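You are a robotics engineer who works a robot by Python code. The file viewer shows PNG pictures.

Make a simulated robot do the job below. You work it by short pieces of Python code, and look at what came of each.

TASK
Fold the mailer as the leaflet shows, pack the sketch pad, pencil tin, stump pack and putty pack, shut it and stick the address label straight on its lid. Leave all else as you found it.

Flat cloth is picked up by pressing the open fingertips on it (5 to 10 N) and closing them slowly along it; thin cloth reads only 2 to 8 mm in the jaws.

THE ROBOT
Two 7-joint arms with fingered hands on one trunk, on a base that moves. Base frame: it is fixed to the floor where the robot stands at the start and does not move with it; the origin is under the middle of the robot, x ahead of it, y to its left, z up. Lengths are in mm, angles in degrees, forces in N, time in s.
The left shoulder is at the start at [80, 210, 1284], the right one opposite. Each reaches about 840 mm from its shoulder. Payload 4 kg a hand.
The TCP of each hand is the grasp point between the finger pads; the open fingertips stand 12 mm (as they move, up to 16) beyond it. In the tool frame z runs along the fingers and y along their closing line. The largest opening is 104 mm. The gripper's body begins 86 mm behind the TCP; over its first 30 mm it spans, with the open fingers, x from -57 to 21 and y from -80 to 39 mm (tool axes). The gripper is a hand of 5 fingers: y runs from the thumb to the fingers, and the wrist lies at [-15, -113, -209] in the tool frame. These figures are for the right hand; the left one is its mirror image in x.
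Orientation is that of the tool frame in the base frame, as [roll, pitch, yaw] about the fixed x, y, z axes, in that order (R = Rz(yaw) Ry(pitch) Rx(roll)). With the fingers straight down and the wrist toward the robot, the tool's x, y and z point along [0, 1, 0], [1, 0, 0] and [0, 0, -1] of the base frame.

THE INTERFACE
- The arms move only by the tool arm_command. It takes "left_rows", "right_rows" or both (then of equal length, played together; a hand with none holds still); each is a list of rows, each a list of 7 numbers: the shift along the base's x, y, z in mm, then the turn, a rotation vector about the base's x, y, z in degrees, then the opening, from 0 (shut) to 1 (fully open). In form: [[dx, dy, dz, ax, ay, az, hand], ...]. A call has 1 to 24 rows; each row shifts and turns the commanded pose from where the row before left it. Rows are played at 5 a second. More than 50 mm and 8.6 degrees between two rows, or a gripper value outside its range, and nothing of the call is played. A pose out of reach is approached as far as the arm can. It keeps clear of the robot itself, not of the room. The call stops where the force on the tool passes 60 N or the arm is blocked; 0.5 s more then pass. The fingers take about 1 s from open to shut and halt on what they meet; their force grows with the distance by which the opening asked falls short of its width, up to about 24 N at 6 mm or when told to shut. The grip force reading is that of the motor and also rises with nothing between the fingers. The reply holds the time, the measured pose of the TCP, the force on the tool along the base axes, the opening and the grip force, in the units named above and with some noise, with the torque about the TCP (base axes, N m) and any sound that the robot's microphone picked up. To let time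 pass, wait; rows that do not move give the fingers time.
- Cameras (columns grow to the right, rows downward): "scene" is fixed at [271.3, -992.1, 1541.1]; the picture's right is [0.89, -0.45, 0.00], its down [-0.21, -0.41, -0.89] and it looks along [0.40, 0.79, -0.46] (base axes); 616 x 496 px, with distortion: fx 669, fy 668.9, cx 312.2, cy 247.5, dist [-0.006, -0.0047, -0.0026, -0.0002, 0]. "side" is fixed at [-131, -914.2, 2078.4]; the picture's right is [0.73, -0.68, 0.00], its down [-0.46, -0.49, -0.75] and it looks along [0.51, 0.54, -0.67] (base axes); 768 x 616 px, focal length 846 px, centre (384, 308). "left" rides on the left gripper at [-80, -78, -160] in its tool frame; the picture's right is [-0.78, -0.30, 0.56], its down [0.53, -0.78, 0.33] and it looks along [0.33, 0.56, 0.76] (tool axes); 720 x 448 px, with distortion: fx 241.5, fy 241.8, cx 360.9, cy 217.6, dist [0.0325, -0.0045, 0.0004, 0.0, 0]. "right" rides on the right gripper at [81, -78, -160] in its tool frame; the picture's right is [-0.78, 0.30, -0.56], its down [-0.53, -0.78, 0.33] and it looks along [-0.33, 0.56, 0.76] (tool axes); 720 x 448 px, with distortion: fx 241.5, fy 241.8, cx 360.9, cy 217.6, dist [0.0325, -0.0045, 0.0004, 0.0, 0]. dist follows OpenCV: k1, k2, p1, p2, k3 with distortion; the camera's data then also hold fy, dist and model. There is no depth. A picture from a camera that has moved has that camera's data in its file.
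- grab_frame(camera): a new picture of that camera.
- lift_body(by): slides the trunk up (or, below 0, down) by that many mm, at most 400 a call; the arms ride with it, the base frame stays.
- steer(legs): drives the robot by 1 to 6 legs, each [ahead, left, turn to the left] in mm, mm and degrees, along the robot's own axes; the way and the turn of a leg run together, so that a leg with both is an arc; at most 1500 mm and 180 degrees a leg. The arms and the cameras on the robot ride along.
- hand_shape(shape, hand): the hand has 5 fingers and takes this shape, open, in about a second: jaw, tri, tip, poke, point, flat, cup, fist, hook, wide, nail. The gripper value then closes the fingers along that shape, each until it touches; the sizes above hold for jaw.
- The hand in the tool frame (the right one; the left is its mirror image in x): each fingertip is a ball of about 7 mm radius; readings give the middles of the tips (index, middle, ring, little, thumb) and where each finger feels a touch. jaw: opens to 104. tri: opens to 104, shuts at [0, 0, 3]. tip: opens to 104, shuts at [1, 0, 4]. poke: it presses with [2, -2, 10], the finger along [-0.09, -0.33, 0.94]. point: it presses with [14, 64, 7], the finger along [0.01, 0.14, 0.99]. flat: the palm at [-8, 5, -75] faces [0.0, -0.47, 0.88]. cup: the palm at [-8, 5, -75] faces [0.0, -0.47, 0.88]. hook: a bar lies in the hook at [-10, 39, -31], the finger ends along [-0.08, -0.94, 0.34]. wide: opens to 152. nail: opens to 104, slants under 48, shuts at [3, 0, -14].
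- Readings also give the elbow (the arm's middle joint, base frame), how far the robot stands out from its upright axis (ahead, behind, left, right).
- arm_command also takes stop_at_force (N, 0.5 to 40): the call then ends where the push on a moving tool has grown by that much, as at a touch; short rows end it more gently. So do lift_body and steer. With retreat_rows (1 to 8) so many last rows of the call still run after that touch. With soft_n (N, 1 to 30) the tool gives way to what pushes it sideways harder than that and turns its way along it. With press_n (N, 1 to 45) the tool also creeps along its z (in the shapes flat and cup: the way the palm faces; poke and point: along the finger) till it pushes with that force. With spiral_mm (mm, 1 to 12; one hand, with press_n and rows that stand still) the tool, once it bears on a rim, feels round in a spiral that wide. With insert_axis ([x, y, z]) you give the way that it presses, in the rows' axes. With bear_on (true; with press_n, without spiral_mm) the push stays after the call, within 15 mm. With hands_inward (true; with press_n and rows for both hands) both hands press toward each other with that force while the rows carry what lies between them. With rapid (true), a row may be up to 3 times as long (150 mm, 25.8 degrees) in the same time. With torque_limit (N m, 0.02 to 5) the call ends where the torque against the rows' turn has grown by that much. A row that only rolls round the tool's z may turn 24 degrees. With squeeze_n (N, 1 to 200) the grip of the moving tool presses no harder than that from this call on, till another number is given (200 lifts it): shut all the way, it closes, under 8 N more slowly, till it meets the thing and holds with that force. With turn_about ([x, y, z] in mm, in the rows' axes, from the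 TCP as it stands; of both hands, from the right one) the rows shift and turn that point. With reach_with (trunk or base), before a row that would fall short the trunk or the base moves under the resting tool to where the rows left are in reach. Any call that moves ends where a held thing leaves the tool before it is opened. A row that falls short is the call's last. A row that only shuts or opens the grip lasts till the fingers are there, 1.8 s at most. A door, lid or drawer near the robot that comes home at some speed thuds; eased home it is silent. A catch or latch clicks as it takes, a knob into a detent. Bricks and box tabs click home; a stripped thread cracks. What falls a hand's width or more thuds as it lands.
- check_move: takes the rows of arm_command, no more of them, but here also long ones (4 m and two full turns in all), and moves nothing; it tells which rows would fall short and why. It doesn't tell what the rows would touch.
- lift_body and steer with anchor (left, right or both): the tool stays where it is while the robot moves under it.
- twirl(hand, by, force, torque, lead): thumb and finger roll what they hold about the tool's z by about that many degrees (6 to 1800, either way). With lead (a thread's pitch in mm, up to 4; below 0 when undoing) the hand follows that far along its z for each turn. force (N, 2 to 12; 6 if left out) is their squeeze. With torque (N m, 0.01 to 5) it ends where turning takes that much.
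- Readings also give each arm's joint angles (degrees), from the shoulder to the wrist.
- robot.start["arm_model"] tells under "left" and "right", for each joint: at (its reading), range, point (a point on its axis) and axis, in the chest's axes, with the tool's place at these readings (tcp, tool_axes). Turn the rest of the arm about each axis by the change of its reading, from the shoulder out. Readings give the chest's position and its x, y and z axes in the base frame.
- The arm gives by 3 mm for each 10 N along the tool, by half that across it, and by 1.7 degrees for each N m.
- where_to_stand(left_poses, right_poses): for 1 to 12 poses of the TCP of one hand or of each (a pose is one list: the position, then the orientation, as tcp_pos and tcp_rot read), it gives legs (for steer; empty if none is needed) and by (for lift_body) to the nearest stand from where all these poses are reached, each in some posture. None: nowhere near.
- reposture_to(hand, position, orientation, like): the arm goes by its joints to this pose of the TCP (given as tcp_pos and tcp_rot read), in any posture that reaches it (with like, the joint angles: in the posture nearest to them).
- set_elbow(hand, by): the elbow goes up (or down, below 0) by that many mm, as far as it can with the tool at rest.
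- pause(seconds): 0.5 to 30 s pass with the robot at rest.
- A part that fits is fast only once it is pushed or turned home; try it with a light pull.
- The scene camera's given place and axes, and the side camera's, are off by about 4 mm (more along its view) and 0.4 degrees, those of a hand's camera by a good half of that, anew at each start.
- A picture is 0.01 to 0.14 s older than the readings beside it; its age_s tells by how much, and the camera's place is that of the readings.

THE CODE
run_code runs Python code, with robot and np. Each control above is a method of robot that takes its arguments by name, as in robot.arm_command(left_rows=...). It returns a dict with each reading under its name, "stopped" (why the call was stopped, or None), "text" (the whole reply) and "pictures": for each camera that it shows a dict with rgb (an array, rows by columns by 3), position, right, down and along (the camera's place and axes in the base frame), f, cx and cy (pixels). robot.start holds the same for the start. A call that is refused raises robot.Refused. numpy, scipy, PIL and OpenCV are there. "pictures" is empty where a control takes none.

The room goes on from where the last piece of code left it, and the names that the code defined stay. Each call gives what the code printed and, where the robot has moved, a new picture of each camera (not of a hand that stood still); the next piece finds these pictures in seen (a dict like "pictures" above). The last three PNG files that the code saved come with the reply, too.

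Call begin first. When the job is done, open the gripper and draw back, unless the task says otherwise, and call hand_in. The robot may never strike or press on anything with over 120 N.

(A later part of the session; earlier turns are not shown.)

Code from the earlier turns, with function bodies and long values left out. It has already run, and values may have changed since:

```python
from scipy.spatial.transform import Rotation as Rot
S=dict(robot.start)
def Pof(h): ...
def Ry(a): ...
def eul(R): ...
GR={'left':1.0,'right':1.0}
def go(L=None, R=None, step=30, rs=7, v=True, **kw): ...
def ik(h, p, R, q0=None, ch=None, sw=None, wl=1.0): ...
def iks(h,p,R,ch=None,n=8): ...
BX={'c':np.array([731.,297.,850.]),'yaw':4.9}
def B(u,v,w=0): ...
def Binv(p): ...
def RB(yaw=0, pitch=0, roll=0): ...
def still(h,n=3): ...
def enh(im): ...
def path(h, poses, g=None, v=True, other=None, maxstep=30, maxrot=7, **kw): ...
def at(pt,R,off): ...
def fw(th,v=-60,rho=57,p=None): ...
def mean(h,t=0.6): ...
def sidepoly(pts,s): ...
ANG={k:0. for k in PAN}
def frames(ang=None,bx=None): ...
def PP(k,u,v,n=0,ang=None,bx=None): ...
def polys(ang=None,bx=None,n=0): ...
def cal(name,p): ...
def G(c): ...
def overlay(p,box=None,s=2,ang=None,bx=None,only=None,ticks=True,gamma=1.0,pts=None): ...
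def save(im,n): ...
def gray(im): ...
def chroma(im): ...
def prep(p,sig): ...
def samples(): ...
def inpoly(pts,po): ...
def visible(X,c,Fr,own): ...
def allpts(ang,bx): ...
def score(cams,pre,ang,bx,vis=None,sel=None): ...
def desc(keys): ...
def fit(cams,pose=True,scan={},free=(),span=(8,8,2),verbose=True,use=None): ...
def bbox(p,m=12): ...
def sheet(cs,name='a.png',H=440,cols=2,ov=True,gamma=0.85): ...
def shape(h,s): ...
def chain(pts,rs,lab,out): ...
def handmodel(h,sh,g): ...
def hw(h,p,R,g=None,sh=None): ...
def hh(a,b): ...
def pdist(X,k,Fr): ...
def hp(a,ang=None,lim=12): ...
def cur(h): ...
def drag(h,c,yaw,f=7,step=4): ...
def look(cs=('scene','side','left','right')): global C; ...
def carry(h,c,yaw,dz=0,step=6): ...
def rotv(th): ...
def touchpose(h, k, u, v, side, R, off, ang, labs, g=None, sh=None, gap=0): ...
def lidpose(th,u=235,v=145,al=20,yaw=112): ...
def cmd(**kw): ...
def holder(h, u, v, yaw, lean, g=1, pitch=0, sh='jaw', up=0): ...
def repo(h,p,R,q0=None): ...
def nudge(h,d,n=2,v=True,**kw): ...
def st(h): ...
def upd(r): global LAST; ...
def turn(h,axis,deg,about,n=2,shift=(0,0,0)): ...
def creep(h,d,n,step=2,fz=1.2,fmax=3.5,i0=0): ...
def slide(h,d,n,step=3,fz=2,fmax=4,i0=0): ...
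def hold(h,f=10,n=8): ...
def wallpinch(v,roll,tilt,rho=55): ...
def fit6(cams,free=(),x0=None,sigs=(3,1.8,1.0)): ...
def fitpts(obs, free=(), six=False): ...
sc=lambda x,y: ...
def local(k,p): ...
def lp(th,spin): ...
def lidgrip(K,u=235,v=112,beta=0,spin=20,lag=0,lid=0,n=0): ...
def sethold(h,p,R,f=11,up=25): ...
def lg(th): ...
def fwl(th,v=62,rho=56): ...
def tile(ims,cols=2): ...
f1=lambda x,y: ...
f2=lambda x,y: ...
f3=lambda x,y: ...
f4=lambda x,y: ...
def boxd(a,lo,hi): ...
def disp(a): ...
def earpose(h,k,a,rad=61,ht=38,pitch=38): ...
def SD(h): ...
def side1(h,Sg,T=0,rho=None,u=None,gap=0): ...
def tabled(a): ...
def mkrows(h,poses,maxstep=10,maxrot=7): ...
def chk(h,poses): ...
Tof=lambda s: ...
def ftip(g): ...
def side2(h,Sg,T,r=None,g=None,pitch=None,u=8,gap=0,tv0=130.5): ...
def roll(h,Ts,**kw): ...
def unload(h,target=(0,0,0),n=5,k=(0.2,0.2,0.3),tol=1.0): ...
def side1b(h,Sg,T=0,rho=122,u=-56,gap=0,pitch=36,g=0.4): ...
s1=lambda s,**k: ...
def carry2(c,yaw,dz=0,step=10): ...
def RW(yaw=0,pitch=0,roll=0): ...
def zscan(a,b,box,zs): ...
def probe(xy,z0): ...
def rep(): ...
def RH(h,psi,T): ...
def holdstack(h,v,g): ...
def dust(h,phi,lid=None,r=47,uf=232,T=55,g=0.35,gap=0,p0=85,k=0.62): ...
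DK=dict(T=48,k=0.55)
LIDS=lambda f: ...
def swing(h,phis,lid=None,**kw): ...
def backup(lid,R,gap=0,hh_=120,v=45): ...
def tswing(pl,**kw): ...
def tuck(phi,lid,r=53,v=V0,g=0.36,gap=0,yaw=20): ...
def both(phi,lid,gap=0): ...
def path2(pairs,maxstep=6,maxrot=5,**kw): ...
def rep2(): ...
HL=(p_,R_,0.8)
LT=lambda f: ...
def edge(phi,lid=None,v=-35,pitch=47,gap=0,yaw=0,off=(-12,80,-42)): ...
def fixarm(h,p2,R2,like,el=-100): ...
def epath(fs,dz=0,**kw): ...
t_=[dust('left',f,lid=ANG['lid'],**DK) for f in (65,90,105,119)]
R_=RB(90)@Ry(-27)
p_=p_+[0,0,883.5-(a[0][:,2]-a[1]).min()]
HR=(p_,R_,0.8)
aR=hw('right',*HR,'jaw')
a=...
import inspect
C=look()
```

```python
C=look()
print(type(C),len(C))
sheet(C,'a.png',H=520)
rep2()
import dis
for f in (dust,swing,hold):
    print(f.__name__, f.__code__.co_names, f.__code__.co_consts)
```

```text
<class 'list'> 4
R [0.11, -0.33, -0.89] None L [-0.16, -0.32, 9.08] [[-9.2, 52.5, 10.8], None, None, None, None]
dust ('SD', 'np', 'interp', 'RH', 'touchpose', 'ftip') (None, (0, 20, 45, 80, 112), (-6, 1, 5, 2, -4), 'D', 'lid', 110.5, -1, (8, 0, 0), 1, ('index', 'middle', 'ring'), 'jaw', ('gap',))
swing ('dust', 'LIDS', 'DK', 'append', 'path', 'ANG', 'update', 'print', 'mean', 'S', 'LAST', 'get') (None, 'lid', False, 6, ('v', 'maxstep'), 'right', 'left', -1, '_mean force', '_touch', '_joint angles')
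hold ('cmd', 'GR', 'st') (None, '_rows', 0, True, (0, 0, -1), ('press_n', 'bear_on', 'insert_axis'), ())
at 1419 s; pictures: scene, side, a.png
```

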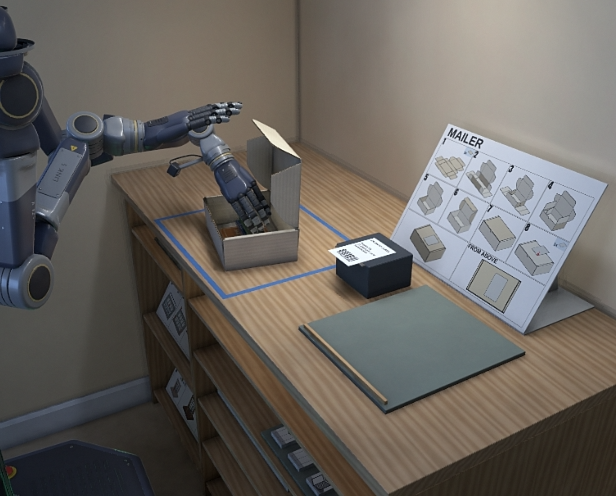

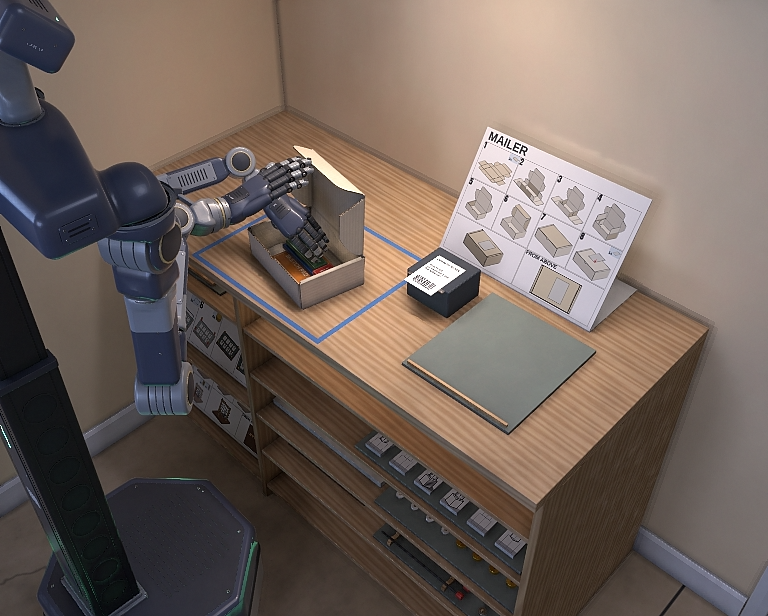

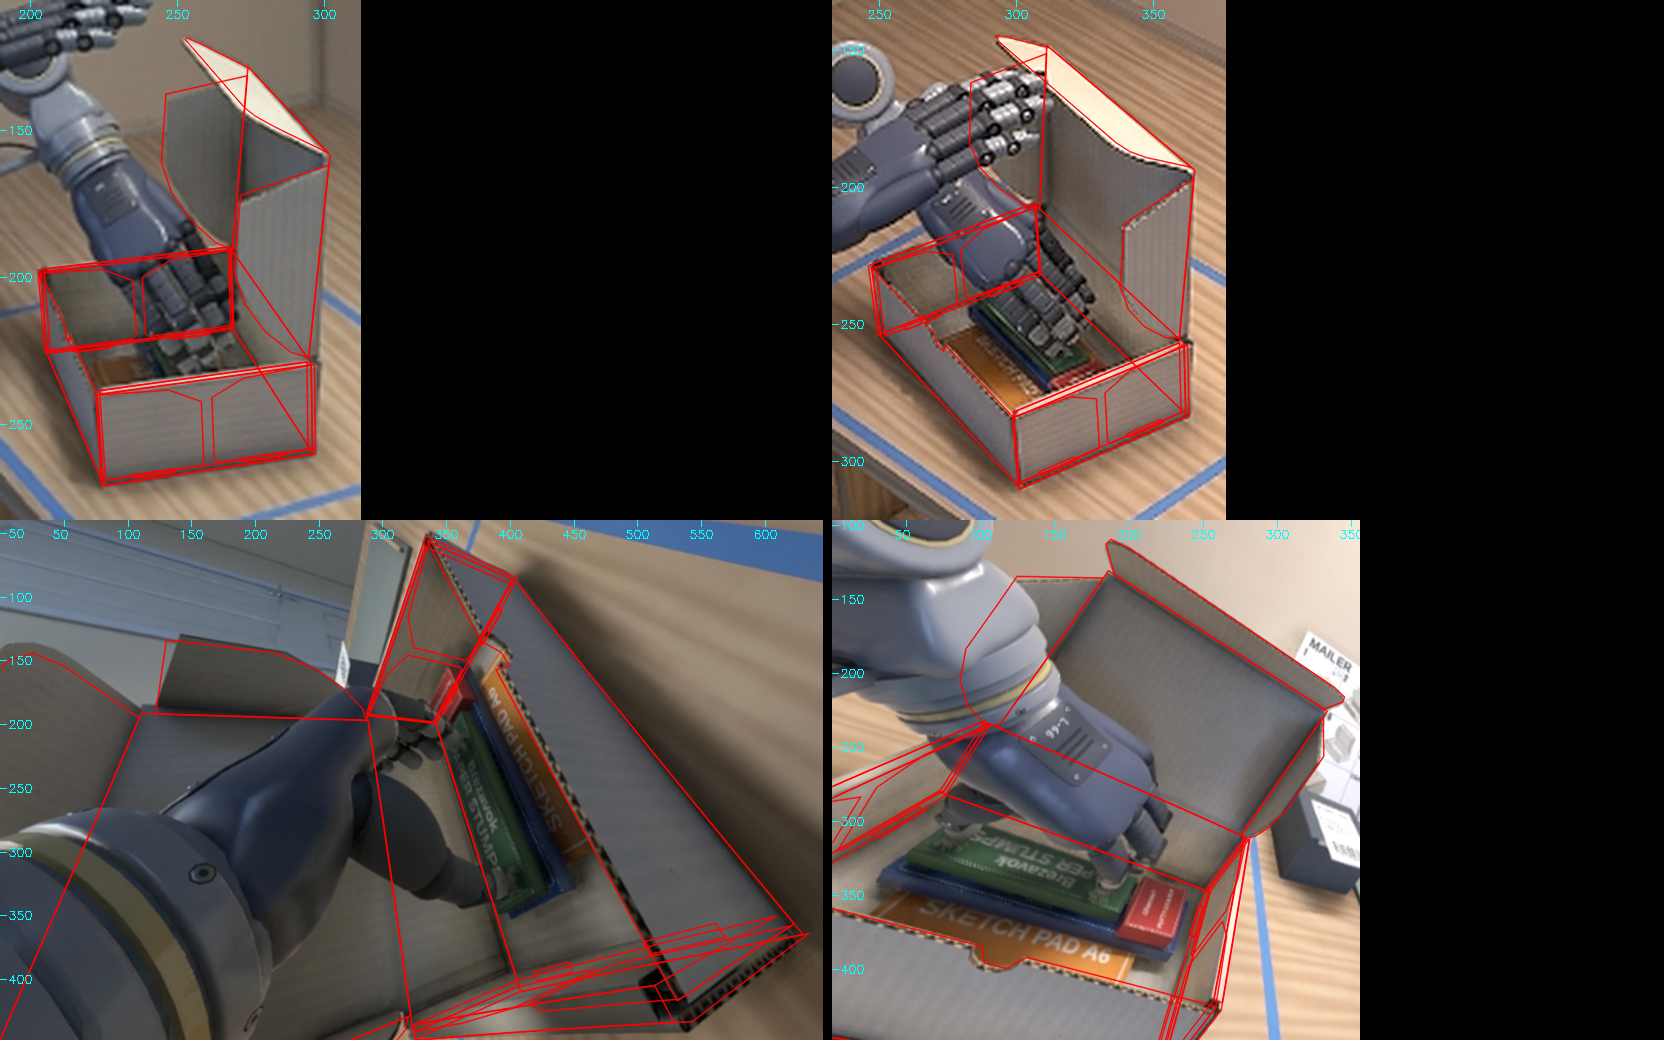

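```python
p,R,g=cur('left')[:3] if isinstance(cur('left'),(tuple,list)) and len(cur('left'))>=3 else (None,None,None)
print(type(cur('left')))
print(st('left')); print(st('right'))
print(S['left'] if 'left' in S else S.keys())
```

```text
<class 'tuple'>
left [790.1 333.6 895.5] [178.8, -27.3, -8.4] F [-0.16, -0.32, 9.08] touch [[-9.2, 52.5, 10.8], None, None, None, None] tips [-6.0, 47.9, 4.2] [0.4, -49.3, 2.7] q [12.2, 31.9, -32.6, 68.2, 53.1, -67.1, -95.8]
None
right [ 674.4  237.  1106.8] [133.3, 0.1, 80.9] F [0.11, -0.33, -0.89] touch None tips [12.1, 95.8, -23.8] [38.9, 56.6, -47.3] q [-29.0, -3.9, -19.8, 123.0, -68.3, -65.2, 53.7]
None
dict_keys(['stopped', 'text', 'clock', 'left_tcp_pos', 'left_tcp_rot', 'left_force', 'left_torque', 'left_gripper_width', 'left_gripper_force', 'left_shape', 'left_fingertips', 'left_joint angles', 'left_elbow', 'right_tcp_pos', 'right_tcp_rot', 'right_force', 'right_torque', 'right_gripper_width', 'right_gripper_force', 'right_shape', 'right_fingertips', 'right_joint angles', 'right_elbow', 'trunk travel left (down, up)', 'robot x, y, heading', 'stands out', 'chest position', 'chest axes', 'pictures', 'arm_model', "right joints allow a turn about the tool's z of", "left joints allow a turn about the tool's z of", 'left_mean force', 'right_mean force', 'stopped in row 12 (left hand)', 'left_touch', 'stopped in row 7 (left hand)', 'stopped in row 4 (left hand)', 'left_still pressing with', 'right_touch', 'stopped in row 9 (left hand)', 'right hand out of reach, approached as far as the arm can', 'stopped in row 11 (right hand)', 'stopped in row 14 (left hand)', 'stopped in row 3 (left hand)', 'stopped in row 13 (left hand)', 'stopped in row 11 (left hand)', 'right_still pressing with', 'stopped in row 15 (left hand)', 'left hand out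 of reach, approached as far as the arm can', 'heard', 'stopped in row 5 (right hand)', 'stopped in row 8 (right hand)', 'stopped in row 13 (right hand)', 'stopped in row 2 (left hand)'])
at 1419 s; pictures: none, as the robot has not moved
```

```python
pl,Rl,gl=HL
seqL=[(pl+[0,0,12],Rl,0.8),(pl+[-12,0,60],Rl,0.8),(B(-50,70,150),Rl,0.8),(B(-60,190,170),Rl,0.8)]
cR=cur('right'); print([type(x) for x in cR])
for p,R,g in seqL:
    a=hw('left',p,R,g,'jaw')
    print(p.round(0), 'hp',hp(a), 'hh',hh(a,cR))
print(chk('left',seqL))
d0=dust('left',65,lid=-6,gap=8,**DK)
print(d0[0],eul(d0[1]),d0[2])
```

```text
[<class 'numpy.ndarray'>, <class 'numpy.ndarray'>, <class 'numpy.ndarray'>]
[790. 334. 909.] hp  hh (146.6, 'wrist', 'thumb')
[778. 334. 957.] hp  hh (121.6, 'wrist', 'thumb')
[ 737.  390. 1000.] hp  hh (113.9, 'palm', 'thumb')
[ 746.  511. 1020.] hp  hh (201.8, 'ring', 'thumb')
every row is in reach
left fingertips at the last pose, as now bent (base frame): [[734.0, 464.0, 1007.0], [749.0, 461.0, 1015.0], [761.0, 457.0, 1026.0], [769.0, 457.0, 1046.0], [754.0, 560.0, 1013.0]]
None
Traceback (most recent call last):
  File "code174", line 9, in <module>
    print(d0[0],eul(d0[1]),d0[2])
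                ~~~^^^^^^^
  File "code4", line 16, in eul
    def eul(R): return Rot.from_matrix(R).as_euler('xyz',degrees=True).round(2).tolist()
                       ~~~~~~~~~~~~~~~^^^
TypeError: float() argument must be a string or a real number, not 'dict'
at 1419 s; pictures: scene, side
```

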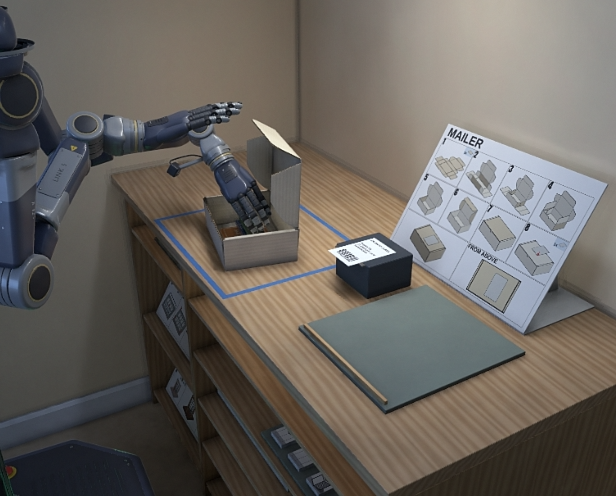

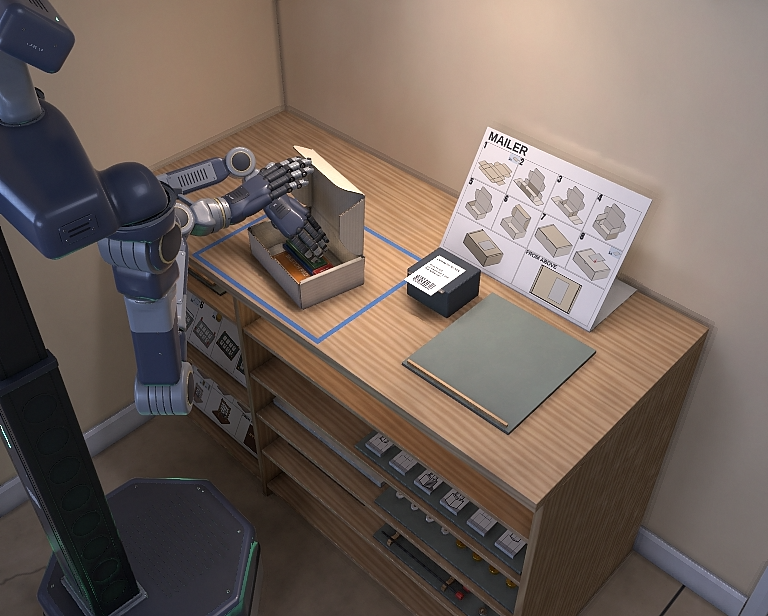

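```python
path('left',seqL[:1],maxstep=4)
path('left',seqL[1:],maxstep=20)
st('left')
d0,a0=dust('left',65,lid=-6,gap=8,**DK)
print(d0[0],eul(d0[1]),d0[2],Binv(d0[0]))
pre=(d0[0]-65*d0[1][:,2],d0[1],d0[2])
print(Binv(pre[0]),hp(hw('left',*pre,'jaw')))
print(chk('left',[pre,d0]))
print(iks('left',pre[0],pre[1]))
```

```text
L p=[788.7, 334.2, 903.3] rot=[-178.8, -26.8, -9.3] F=[0.2, -0.3, 0.5] w=81.5 g=0.0
t=1420.4 stopped=None left joints allow a turn about the tool's z of: [130.0, -70.0]
L p=[747.0, 512.3, 1021.0] rot=[-179.5, -27.3, -9.4] F=[-0.3, -1.0, -1.0] w=81.3 g=0.0
t=1424.1 stopped=None left joints allow a turn about the tool's z of: [150.0, -260.0]
left [ 747.   512.3 1021. ] [-179.5, -27.3, -9.4] F [-0.16, -0.32, 9.08] touch None tips [-7.0, 48.6, 4.0] [0.4, -49.3, 2.7] q [34.2, 35.5, -24.0, 88.1, 59.2, -101.1, -98.6]
[ 828.74412853  437.51693644 1011.66314593] [180.0, 42.0, 121.75] 0.35 [ 33.2 130.8 161.7]
[  4.8 163.8 210. ] 
every row is in reach
left fingertips at the last pose, as now bent (base frame): [[874.0, 455.0, 1012.0], [868.0, 467.0, 1000.0], [861.0, 480.0, 992.0], [848.0, 498.0, 992.0], [788.0, 408.0, 1008.0]]
None
[(array([ 47.5,  31.6, -55.5, 104.6,  21.3, -67.2,  65.6]), 0.0, 42.4, array([ 394.,  638., 1040.])), (array([  58.2,   47.3,  -77.3,  104.6, -153.2,   60.2,  -97.1]), 0.0, 10.8, array([ 404.,  713., 1095.]))]
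at 1424 s; pictures: scene, left, side
```

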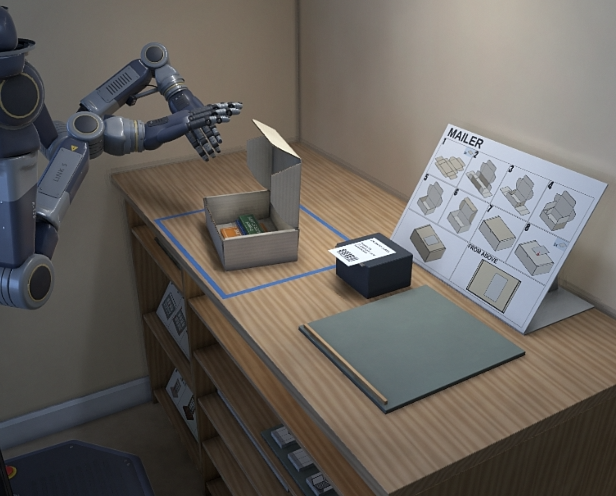

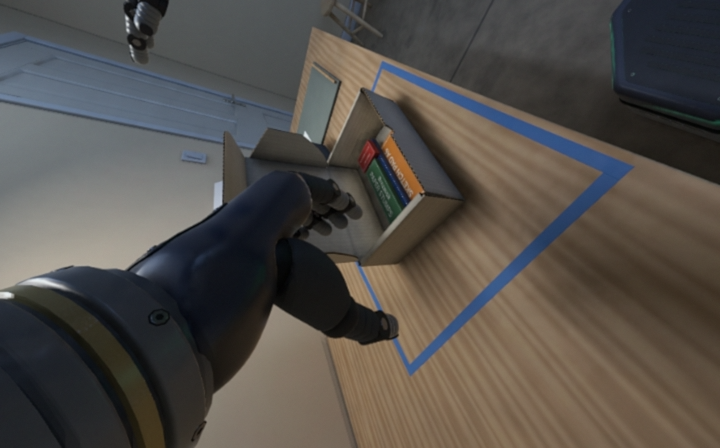

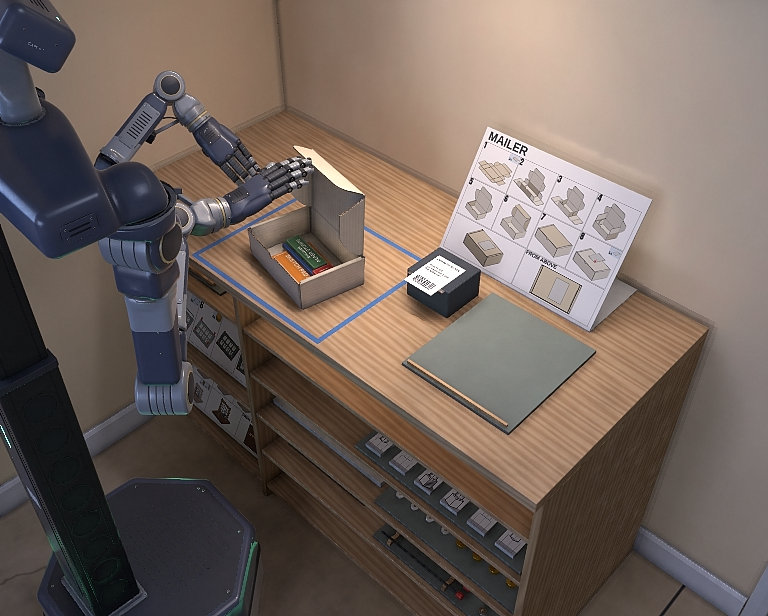

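```python
from scipy.spatial.transform import Slerp
def interp(a,b,n):
    sl=Slerp([0,1],Rot.from_matrix([a[1],b[1]]))
    return [(a[0]+(b[0]-a[0])*t, sl(t).as_matrix(), a[2]+(b[2]-a[2])*t) for t in np.linspace(0,1,n+1)[1:]]
def now(h):
    return (np.array(S[h+'_tcp_pos']),Rot.from_euler('xyz',S[h+'_tcp_rot'],degrees=True).as_matrix(),GR[h])
print(GR)
mid=(B(-30,200,220),pre[1],0.35)
seq=interp(now('left'),mid,6)
for s in seq: print(Binv(s[0]),hp(hw('left',*s,'jaw'),lim=25),hh(hw('left',*s,'jaw'),cur('right')))
pr,Rr,gr=HR
seqR=interp(now('right'),(B(-70,-80,200),Rr,0.8),6)+[(B(-45,-60,150),Rr,0.8),(pr+[-12,0,60],Rr,0.8),(pr+[0,0,20],Rr,0.8),(pr+[0,0,3],Rr,0.8)]
for s in seqR: print(Binv(s[0]),hp(hw('right',*s,'jaw'),lim=15),hh(hw('right',*s,'jaw'),hw('left',*mid,'jaw')))
print(chk('right',seqR))
```

```text
{'left': 0.8, 'right': 1.0}
[-54.4 193.2 179.2]  (211.5, 'middle', 'thumb')
[-49.5 194.6 187.3]  (192.1, 'cam', 'cam')
[-44.6 195.9 195.5]  (174.0, 'cam', 'cam')
[-39.7 197.3 203.7]  (169.4, 'cam', 'cam')
[-34.9 198.6 211.8]  (181.3, 'cam', 'cam')
[-30. 200. 220.]  (189.3, 'wrist', 'cam')
[-84.5 -89.2 247.2]  (220.7, 'cam', 'wrist')
[-81.6 -87.3 237.7]  (223.8, 'index', 'thumb')
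[-78.7 -85.5 228.3]  (210.4, 'index', 'thumb')
[-75.8 -83.7 218.9]  (201.7, 'index', 'thumb')
[-72.9 -81.8 209.4]  (196.5, 'middle', 'thumb')
[-70. -80. 200.]  (188.5, 'middle', 'thumb')
[-45. -60. 150.]  (169.8, 'ring', 'thumb')
[ -0.9 -16.9 106.8]  (147.6, 'middle', 'thumb')
[ 11.  -15.   66.8]  (164.7, 'middle', 'thumb')
[ 11.  -15.   49.8]  (172.2, 'middle', 'thumb')
every row is in reach
right fingertips at the last pose, as now bent (base frame): [[778.0, 396.0, 917.0], [802.0, 403.0, 924.0], [818.0, 391.0, 937.0], [828.0, 367.0, 959.0], [737.0, 363.0, 924.0]]
None
at 1424 s; pictures: scene, side
```

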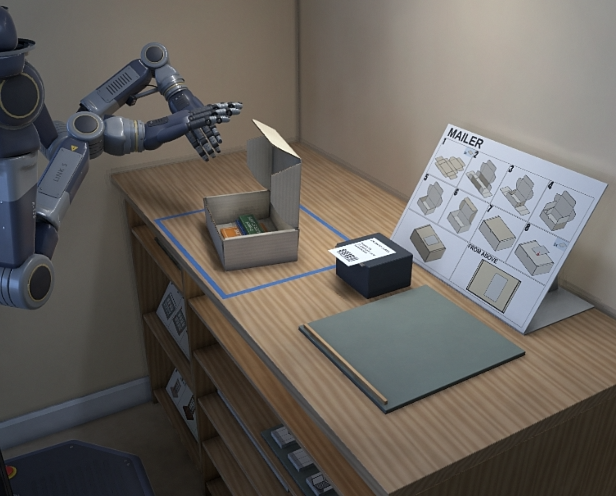

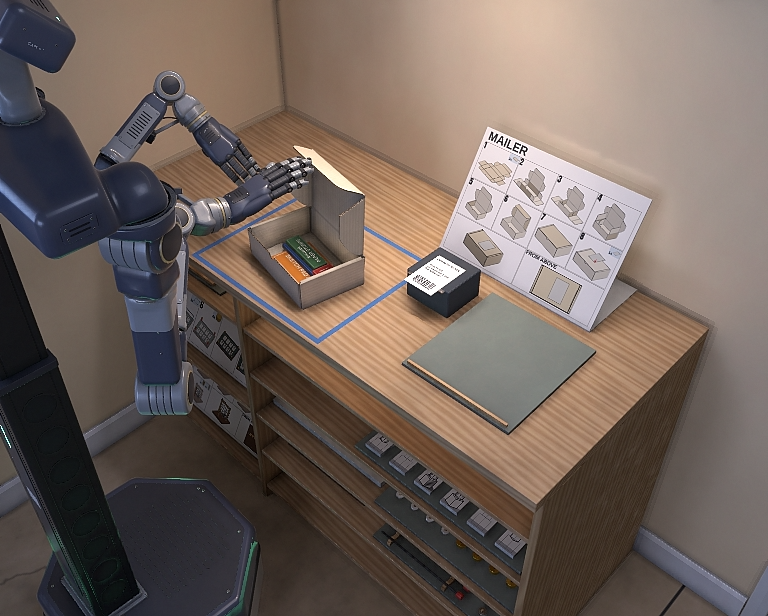

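```python
path('left',seq)
st('left')
shape('right','jaw')
path('right',seqR[:8],maxstep=20)
st('right')
C=look(); sheet(C,'a.png',H=480)
```

```text
L p=[779.1, 513.7, 1067.6] rot=[179.7, 42.2, 122.0] F=[0.0, 0.2, -0.5] w=34.8 g=0.0
t=1429.4 stopped=None left joints allow a turn about the tool's z of: [210.0, -60.0]
left [ 779.1  513.7 1067.6] [179.7, 42.2, 122.0] F [-0.16, -0.32, 9.08] touch None tips [-5.4, 24.5, 4.4] [-0.1, -26.3, 2.8] q [17.4, 18.8, -6.3, 109.7, 18.5, -76.4, 40.8]
R p=[774.3, 297.2, 958.7] rot=[-179.7, 26.9, 171.2] F=[0.6, 0.7, 0.1] w=85.8 g=0.0
t=1436.2 stopped=None right joints allow a turn about the tool's z of: [230.0, -140.0]
right [774.3 297.2 958.7] [-179.7, 26.9, 171.2] F [0.11, -0.33, -0.89] touch None tips [5.6, 47.7, 3.9] [-0.9, -49.4, 3.5] q [-14.5, 25.3, -1.0, 86.9, 24.7, -74.5, -73.2]
at 1436 s; pictures: scene, right, left, side, a.png
```

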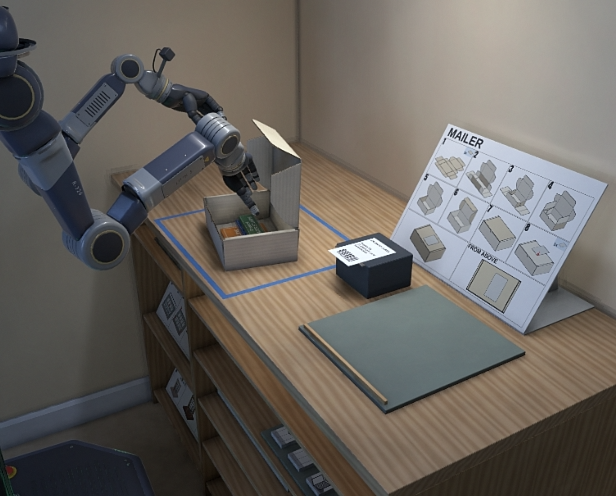

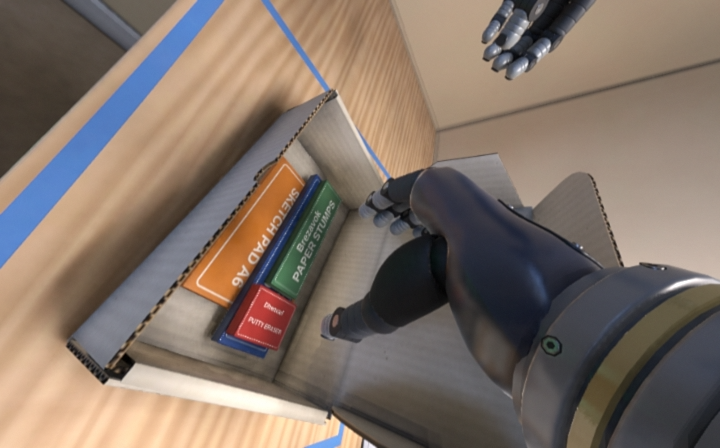

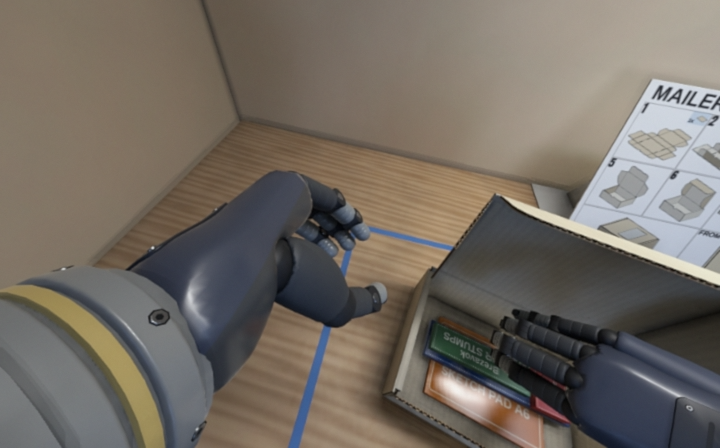

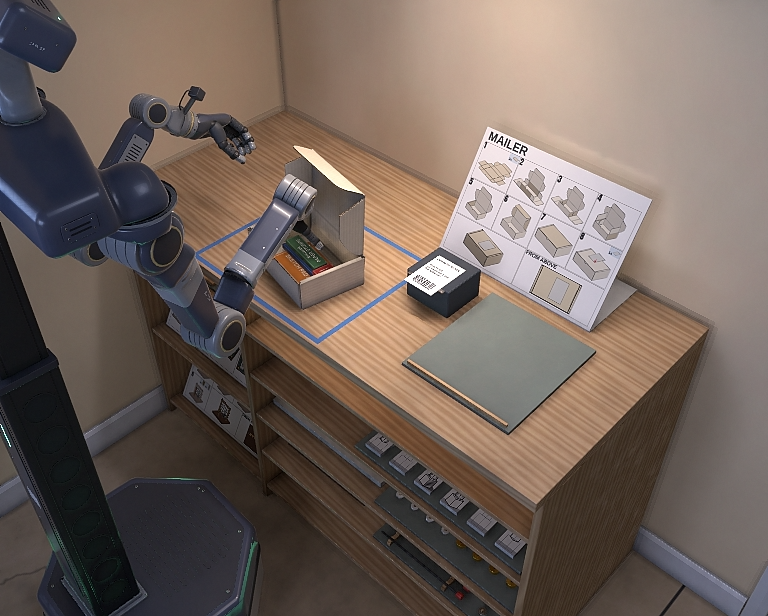

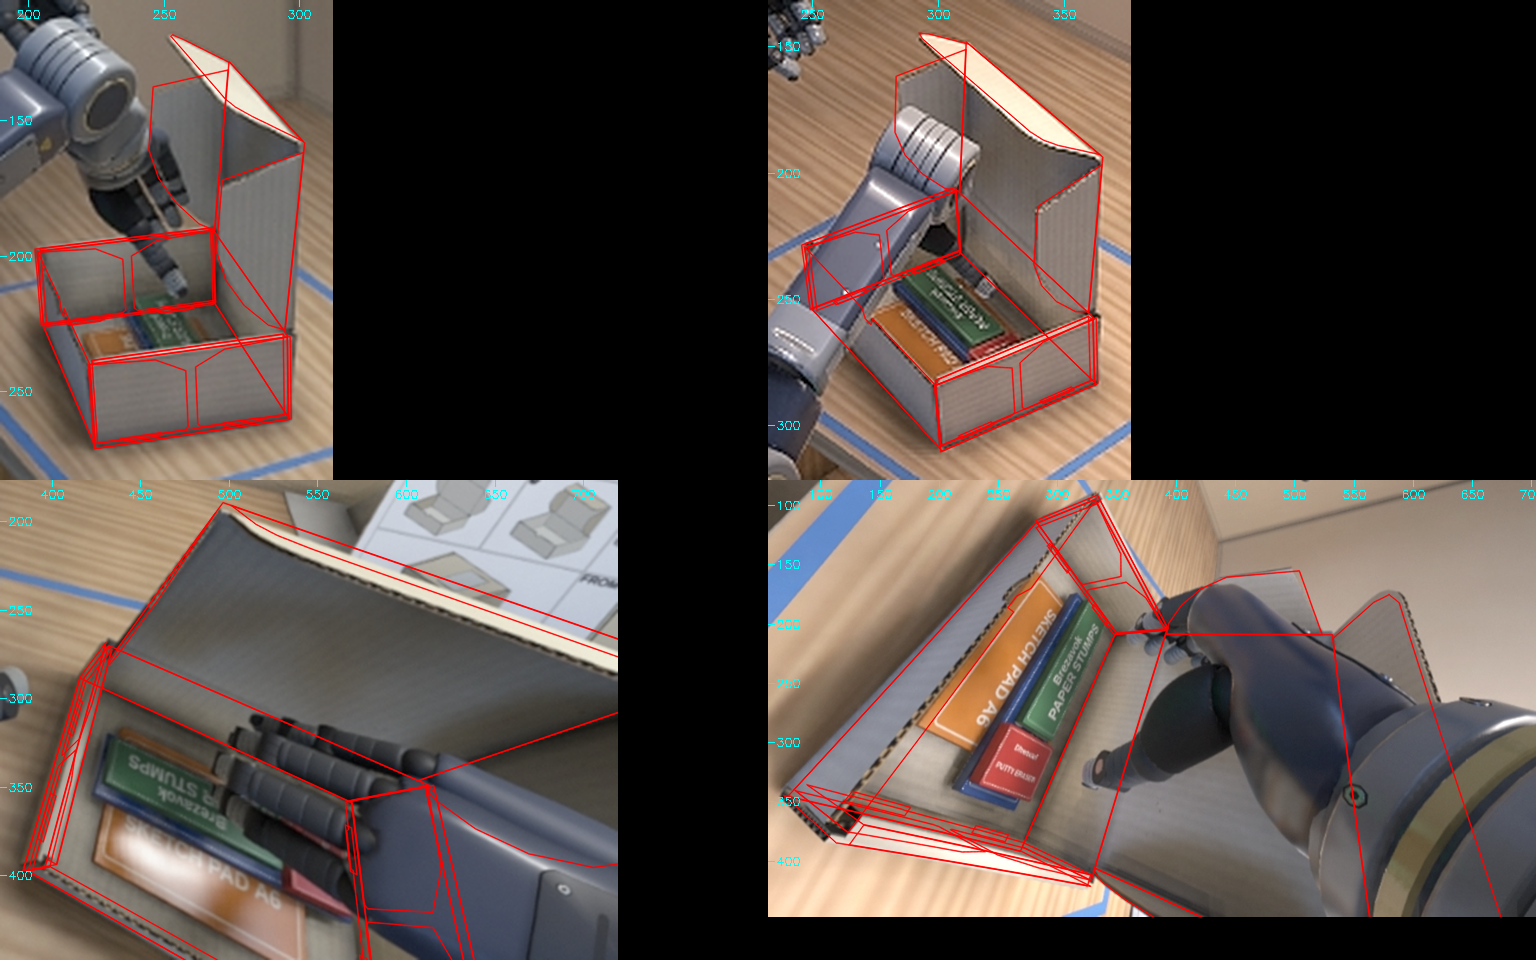

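```python
path('right',seqR[8:],maxstep=8)
hold('right',8,10)
print(hp(hw('left',*pre,'jaw')), hp(hw('left',*d0,'jaw'),lim=15))
path('left',[pre,d0],maxstep=15)
C=look(); sheet(C,'a.png',H=480)
```

```text
R p=[781.5, 296.7, 899.2] rot=[-179.8, 26.9, 171.1] F=[-0.8, 0.5, 0.0] w=85.8 g=0.0
t=1438.6 stopped=None right joints allow a turn about the tool's z of: [220.0, -140.0]
right [783.  297.4 896.8] [178.9, 27.4, 170.6] F [-1.08, -1.1, 6.7] touch [[9.8, 54.0, 10.7], None, None, None, None] tips [6.4, 48.1, 4.7] [0.2, -49.9, 3.0] q [-13.9, 22.4, -0.9, 77.4, 28.1, -62.8, -79.9]
 DL/thumb:12 DL/index:15
L p=[830.5, 439.2, 1010.8] rot=[-179.8, 42.3, 122.2] F=[1.1, -0.4, 0.1] w=34.8 g=0.1
t=1443.8 stopped=None right_still pressing with: 8 | right_touch: [[10.1, 53.5, 10.6], -, -, -, [3.6, -56.1, 10.0]] | left joints allow a turn about the tool's z of: [200.0, -140.0]
at 1444 s; pictures: scene, right, left, side, a.png
```

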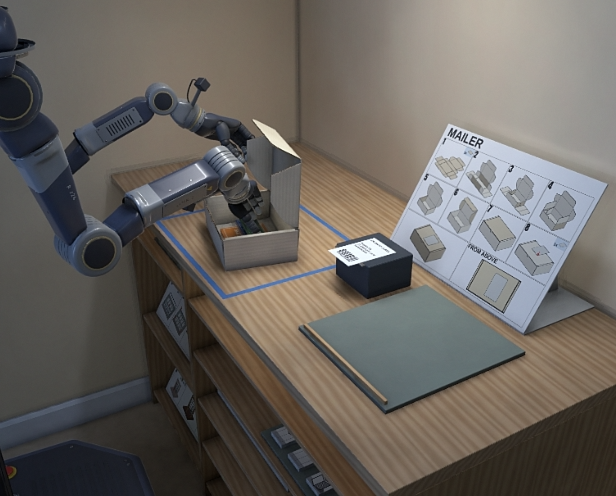

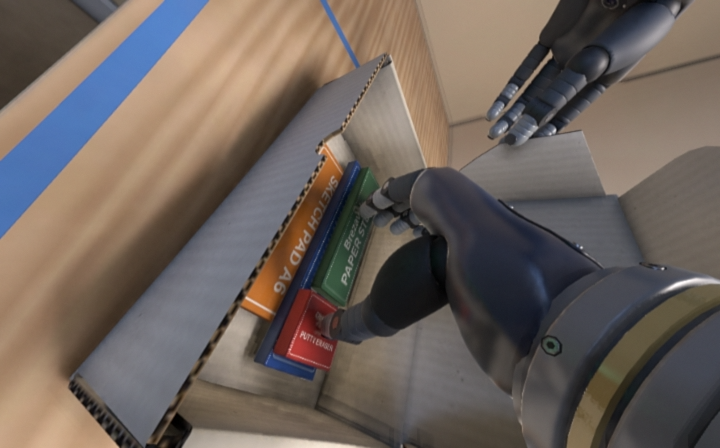

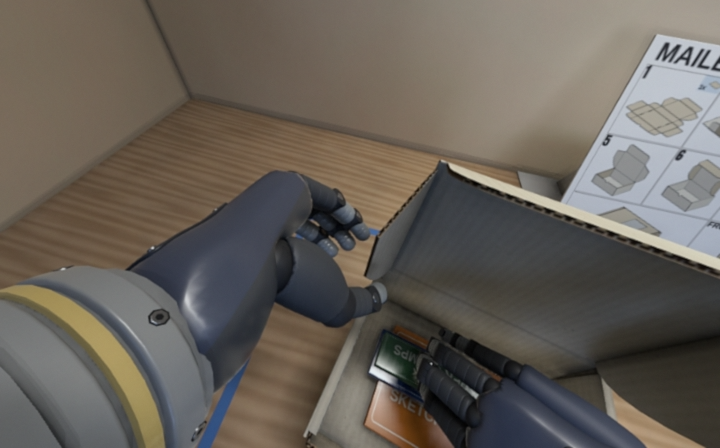

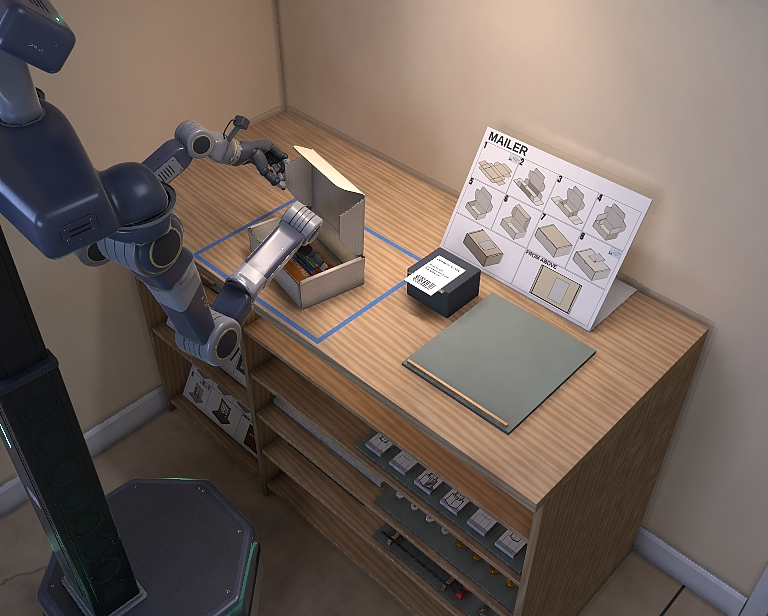

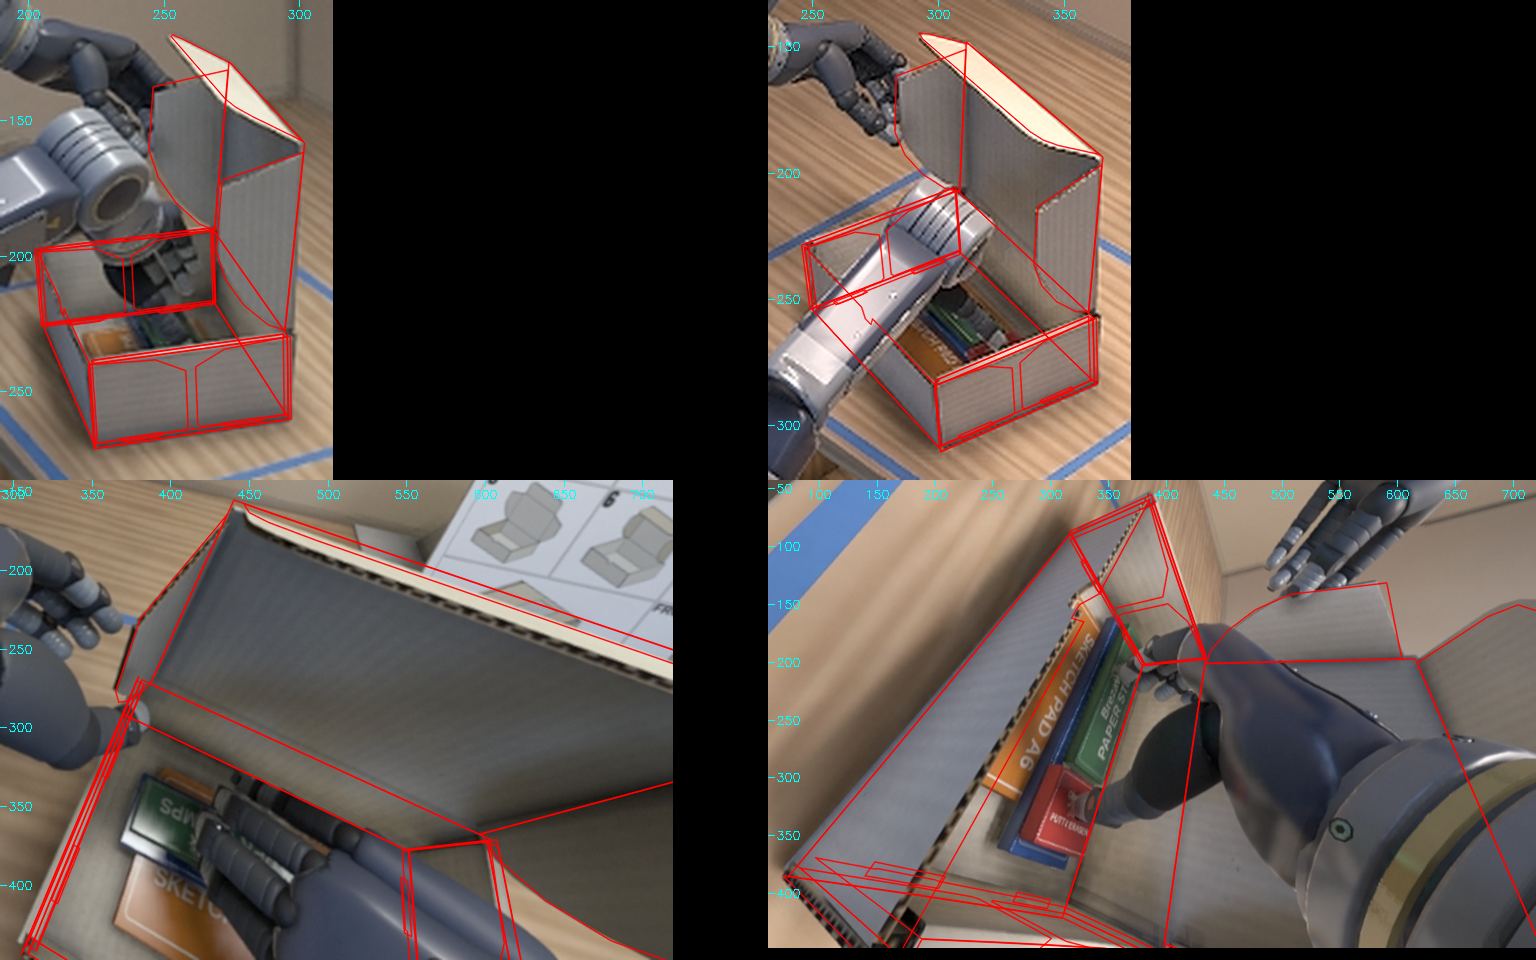

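```python
swing('left',[75,90,105,115,121],lid=-5)
C=look(); sheet(C,'a.png',H=480)
```

```text
121 [0.99, 1.84, 0.02] [-0.41, -0.92, 7.76] [[-8.5, 20.8, 6.1], None, None, None, None] [-12.9, 23.8, -18.8, 91.5, -33.2, -79.2, 105.3]
at 1448 s; pictures: scene, left, side, a.png
```

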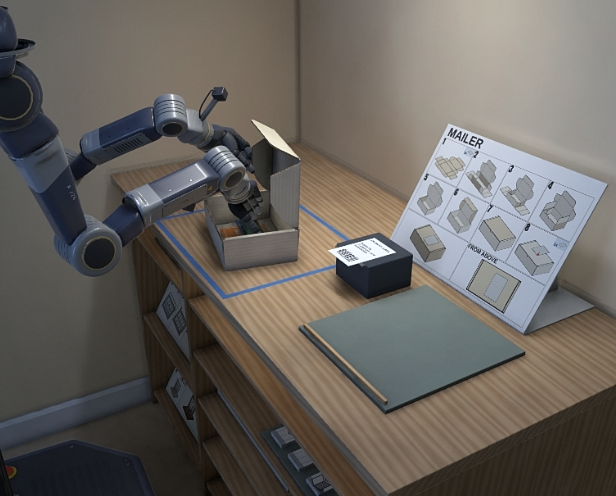

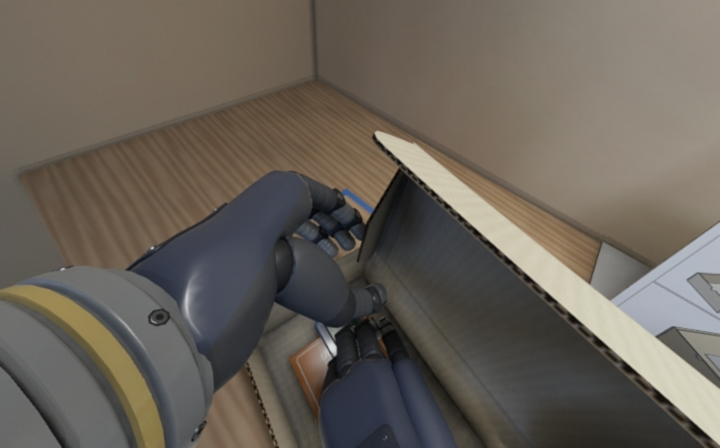

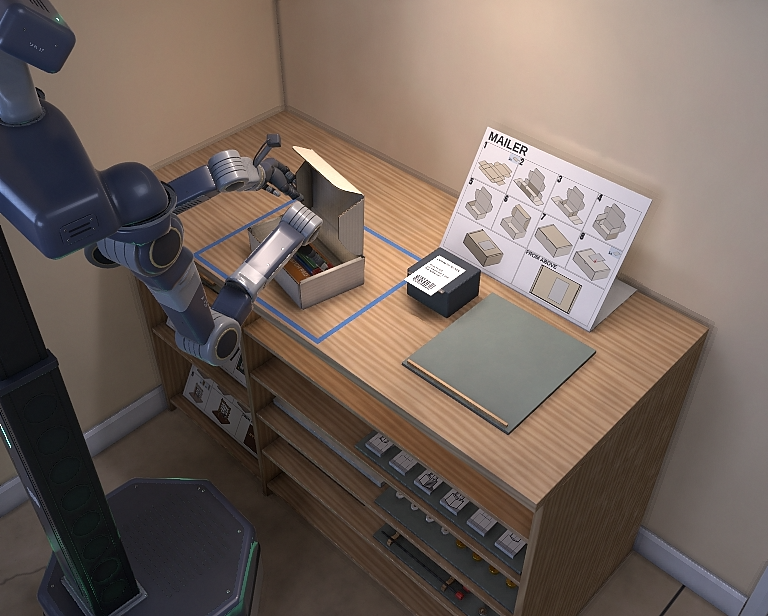

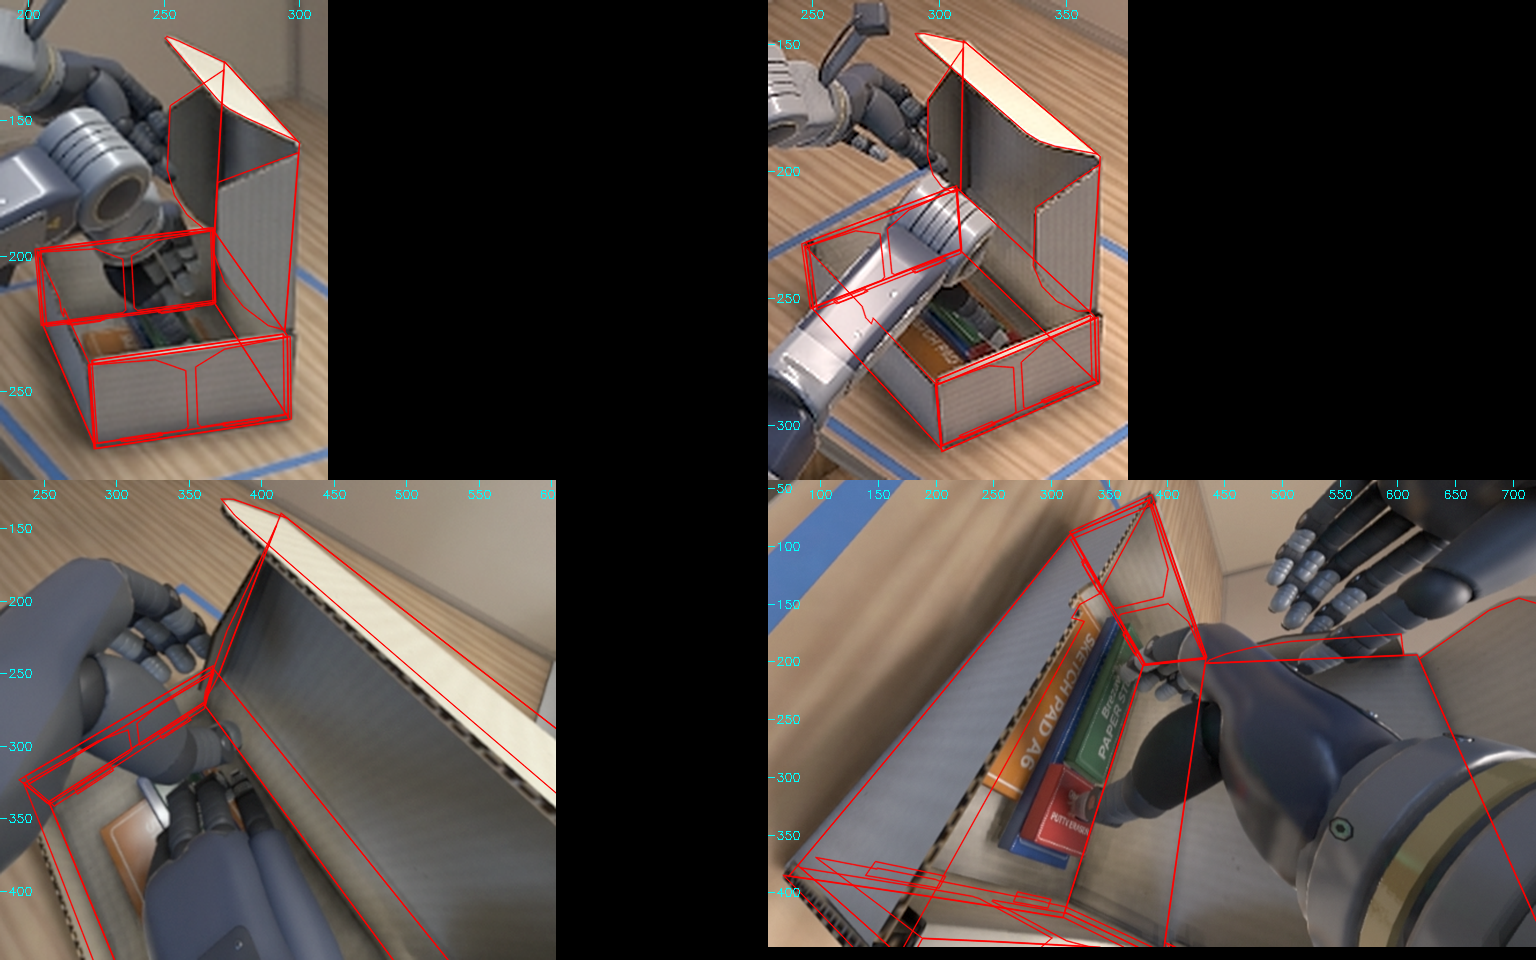

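```python
swing('left',[108,96,86,74],lid=-5)
p,R,g=now('left')
w=(p-70*R[:,2],R,g)
print(hp(hw('left',*w,'jaw')))
path('left',[w],maxstep=15)
ANG['DL']=88
C=look()
fit(C,pose=False,scan={'DL':np.arange(75,100,1),'lid':np.arange(-10,2,0.5),'T':np.arange(58,75,1)})
print(ANG)
sheet(C,'a.png',H=480)
```

```text
74 [-0.05, -0.5, -0.3] [-0.18, -0.9, 9.34] None [4.4, 18.2, -14.1, 98.0, -0.9, -62.2, 62.5]

L p=[793.4, 460.3, 1063.4] rot=[179.8, 41.9, 126.7] F=[0.2, -0.8, -0.3] w=35.2 g=0.0
t=1451.9 stopped=None right_still pressing with: 8 | right_touch: [[10.1, 53.0, 10.1], -, -, -, [2.4, -55.6, 10.1]] | left joints allow a turn about the tool's z of: [220.0, -60.0]
Traceback (most recent call last):
  File "code180", line 8, in <module>
    fit(C,pose=False,scan={'DL':np.arange(75,100,1),'lid':np.arange(-10,2,0.5),'T':np.arange(58,75,1)})
    ~~~^^^^^^^^^^^^^^^^^^^^^^^^^^^^^^^^^^^^^^^^^^^^^^^^^^^^^^^^^^^^^^^^^^^^^^^^^^^^^^^^^^^^^^^^^^^^^^^^
  File "code20", line 52, in fit
    for k,(a,b) in scan.items():
          ^^^^^
ValueError: too many values to unpack (expected 2)
at 1452 s; pictures: scene, left, side
```

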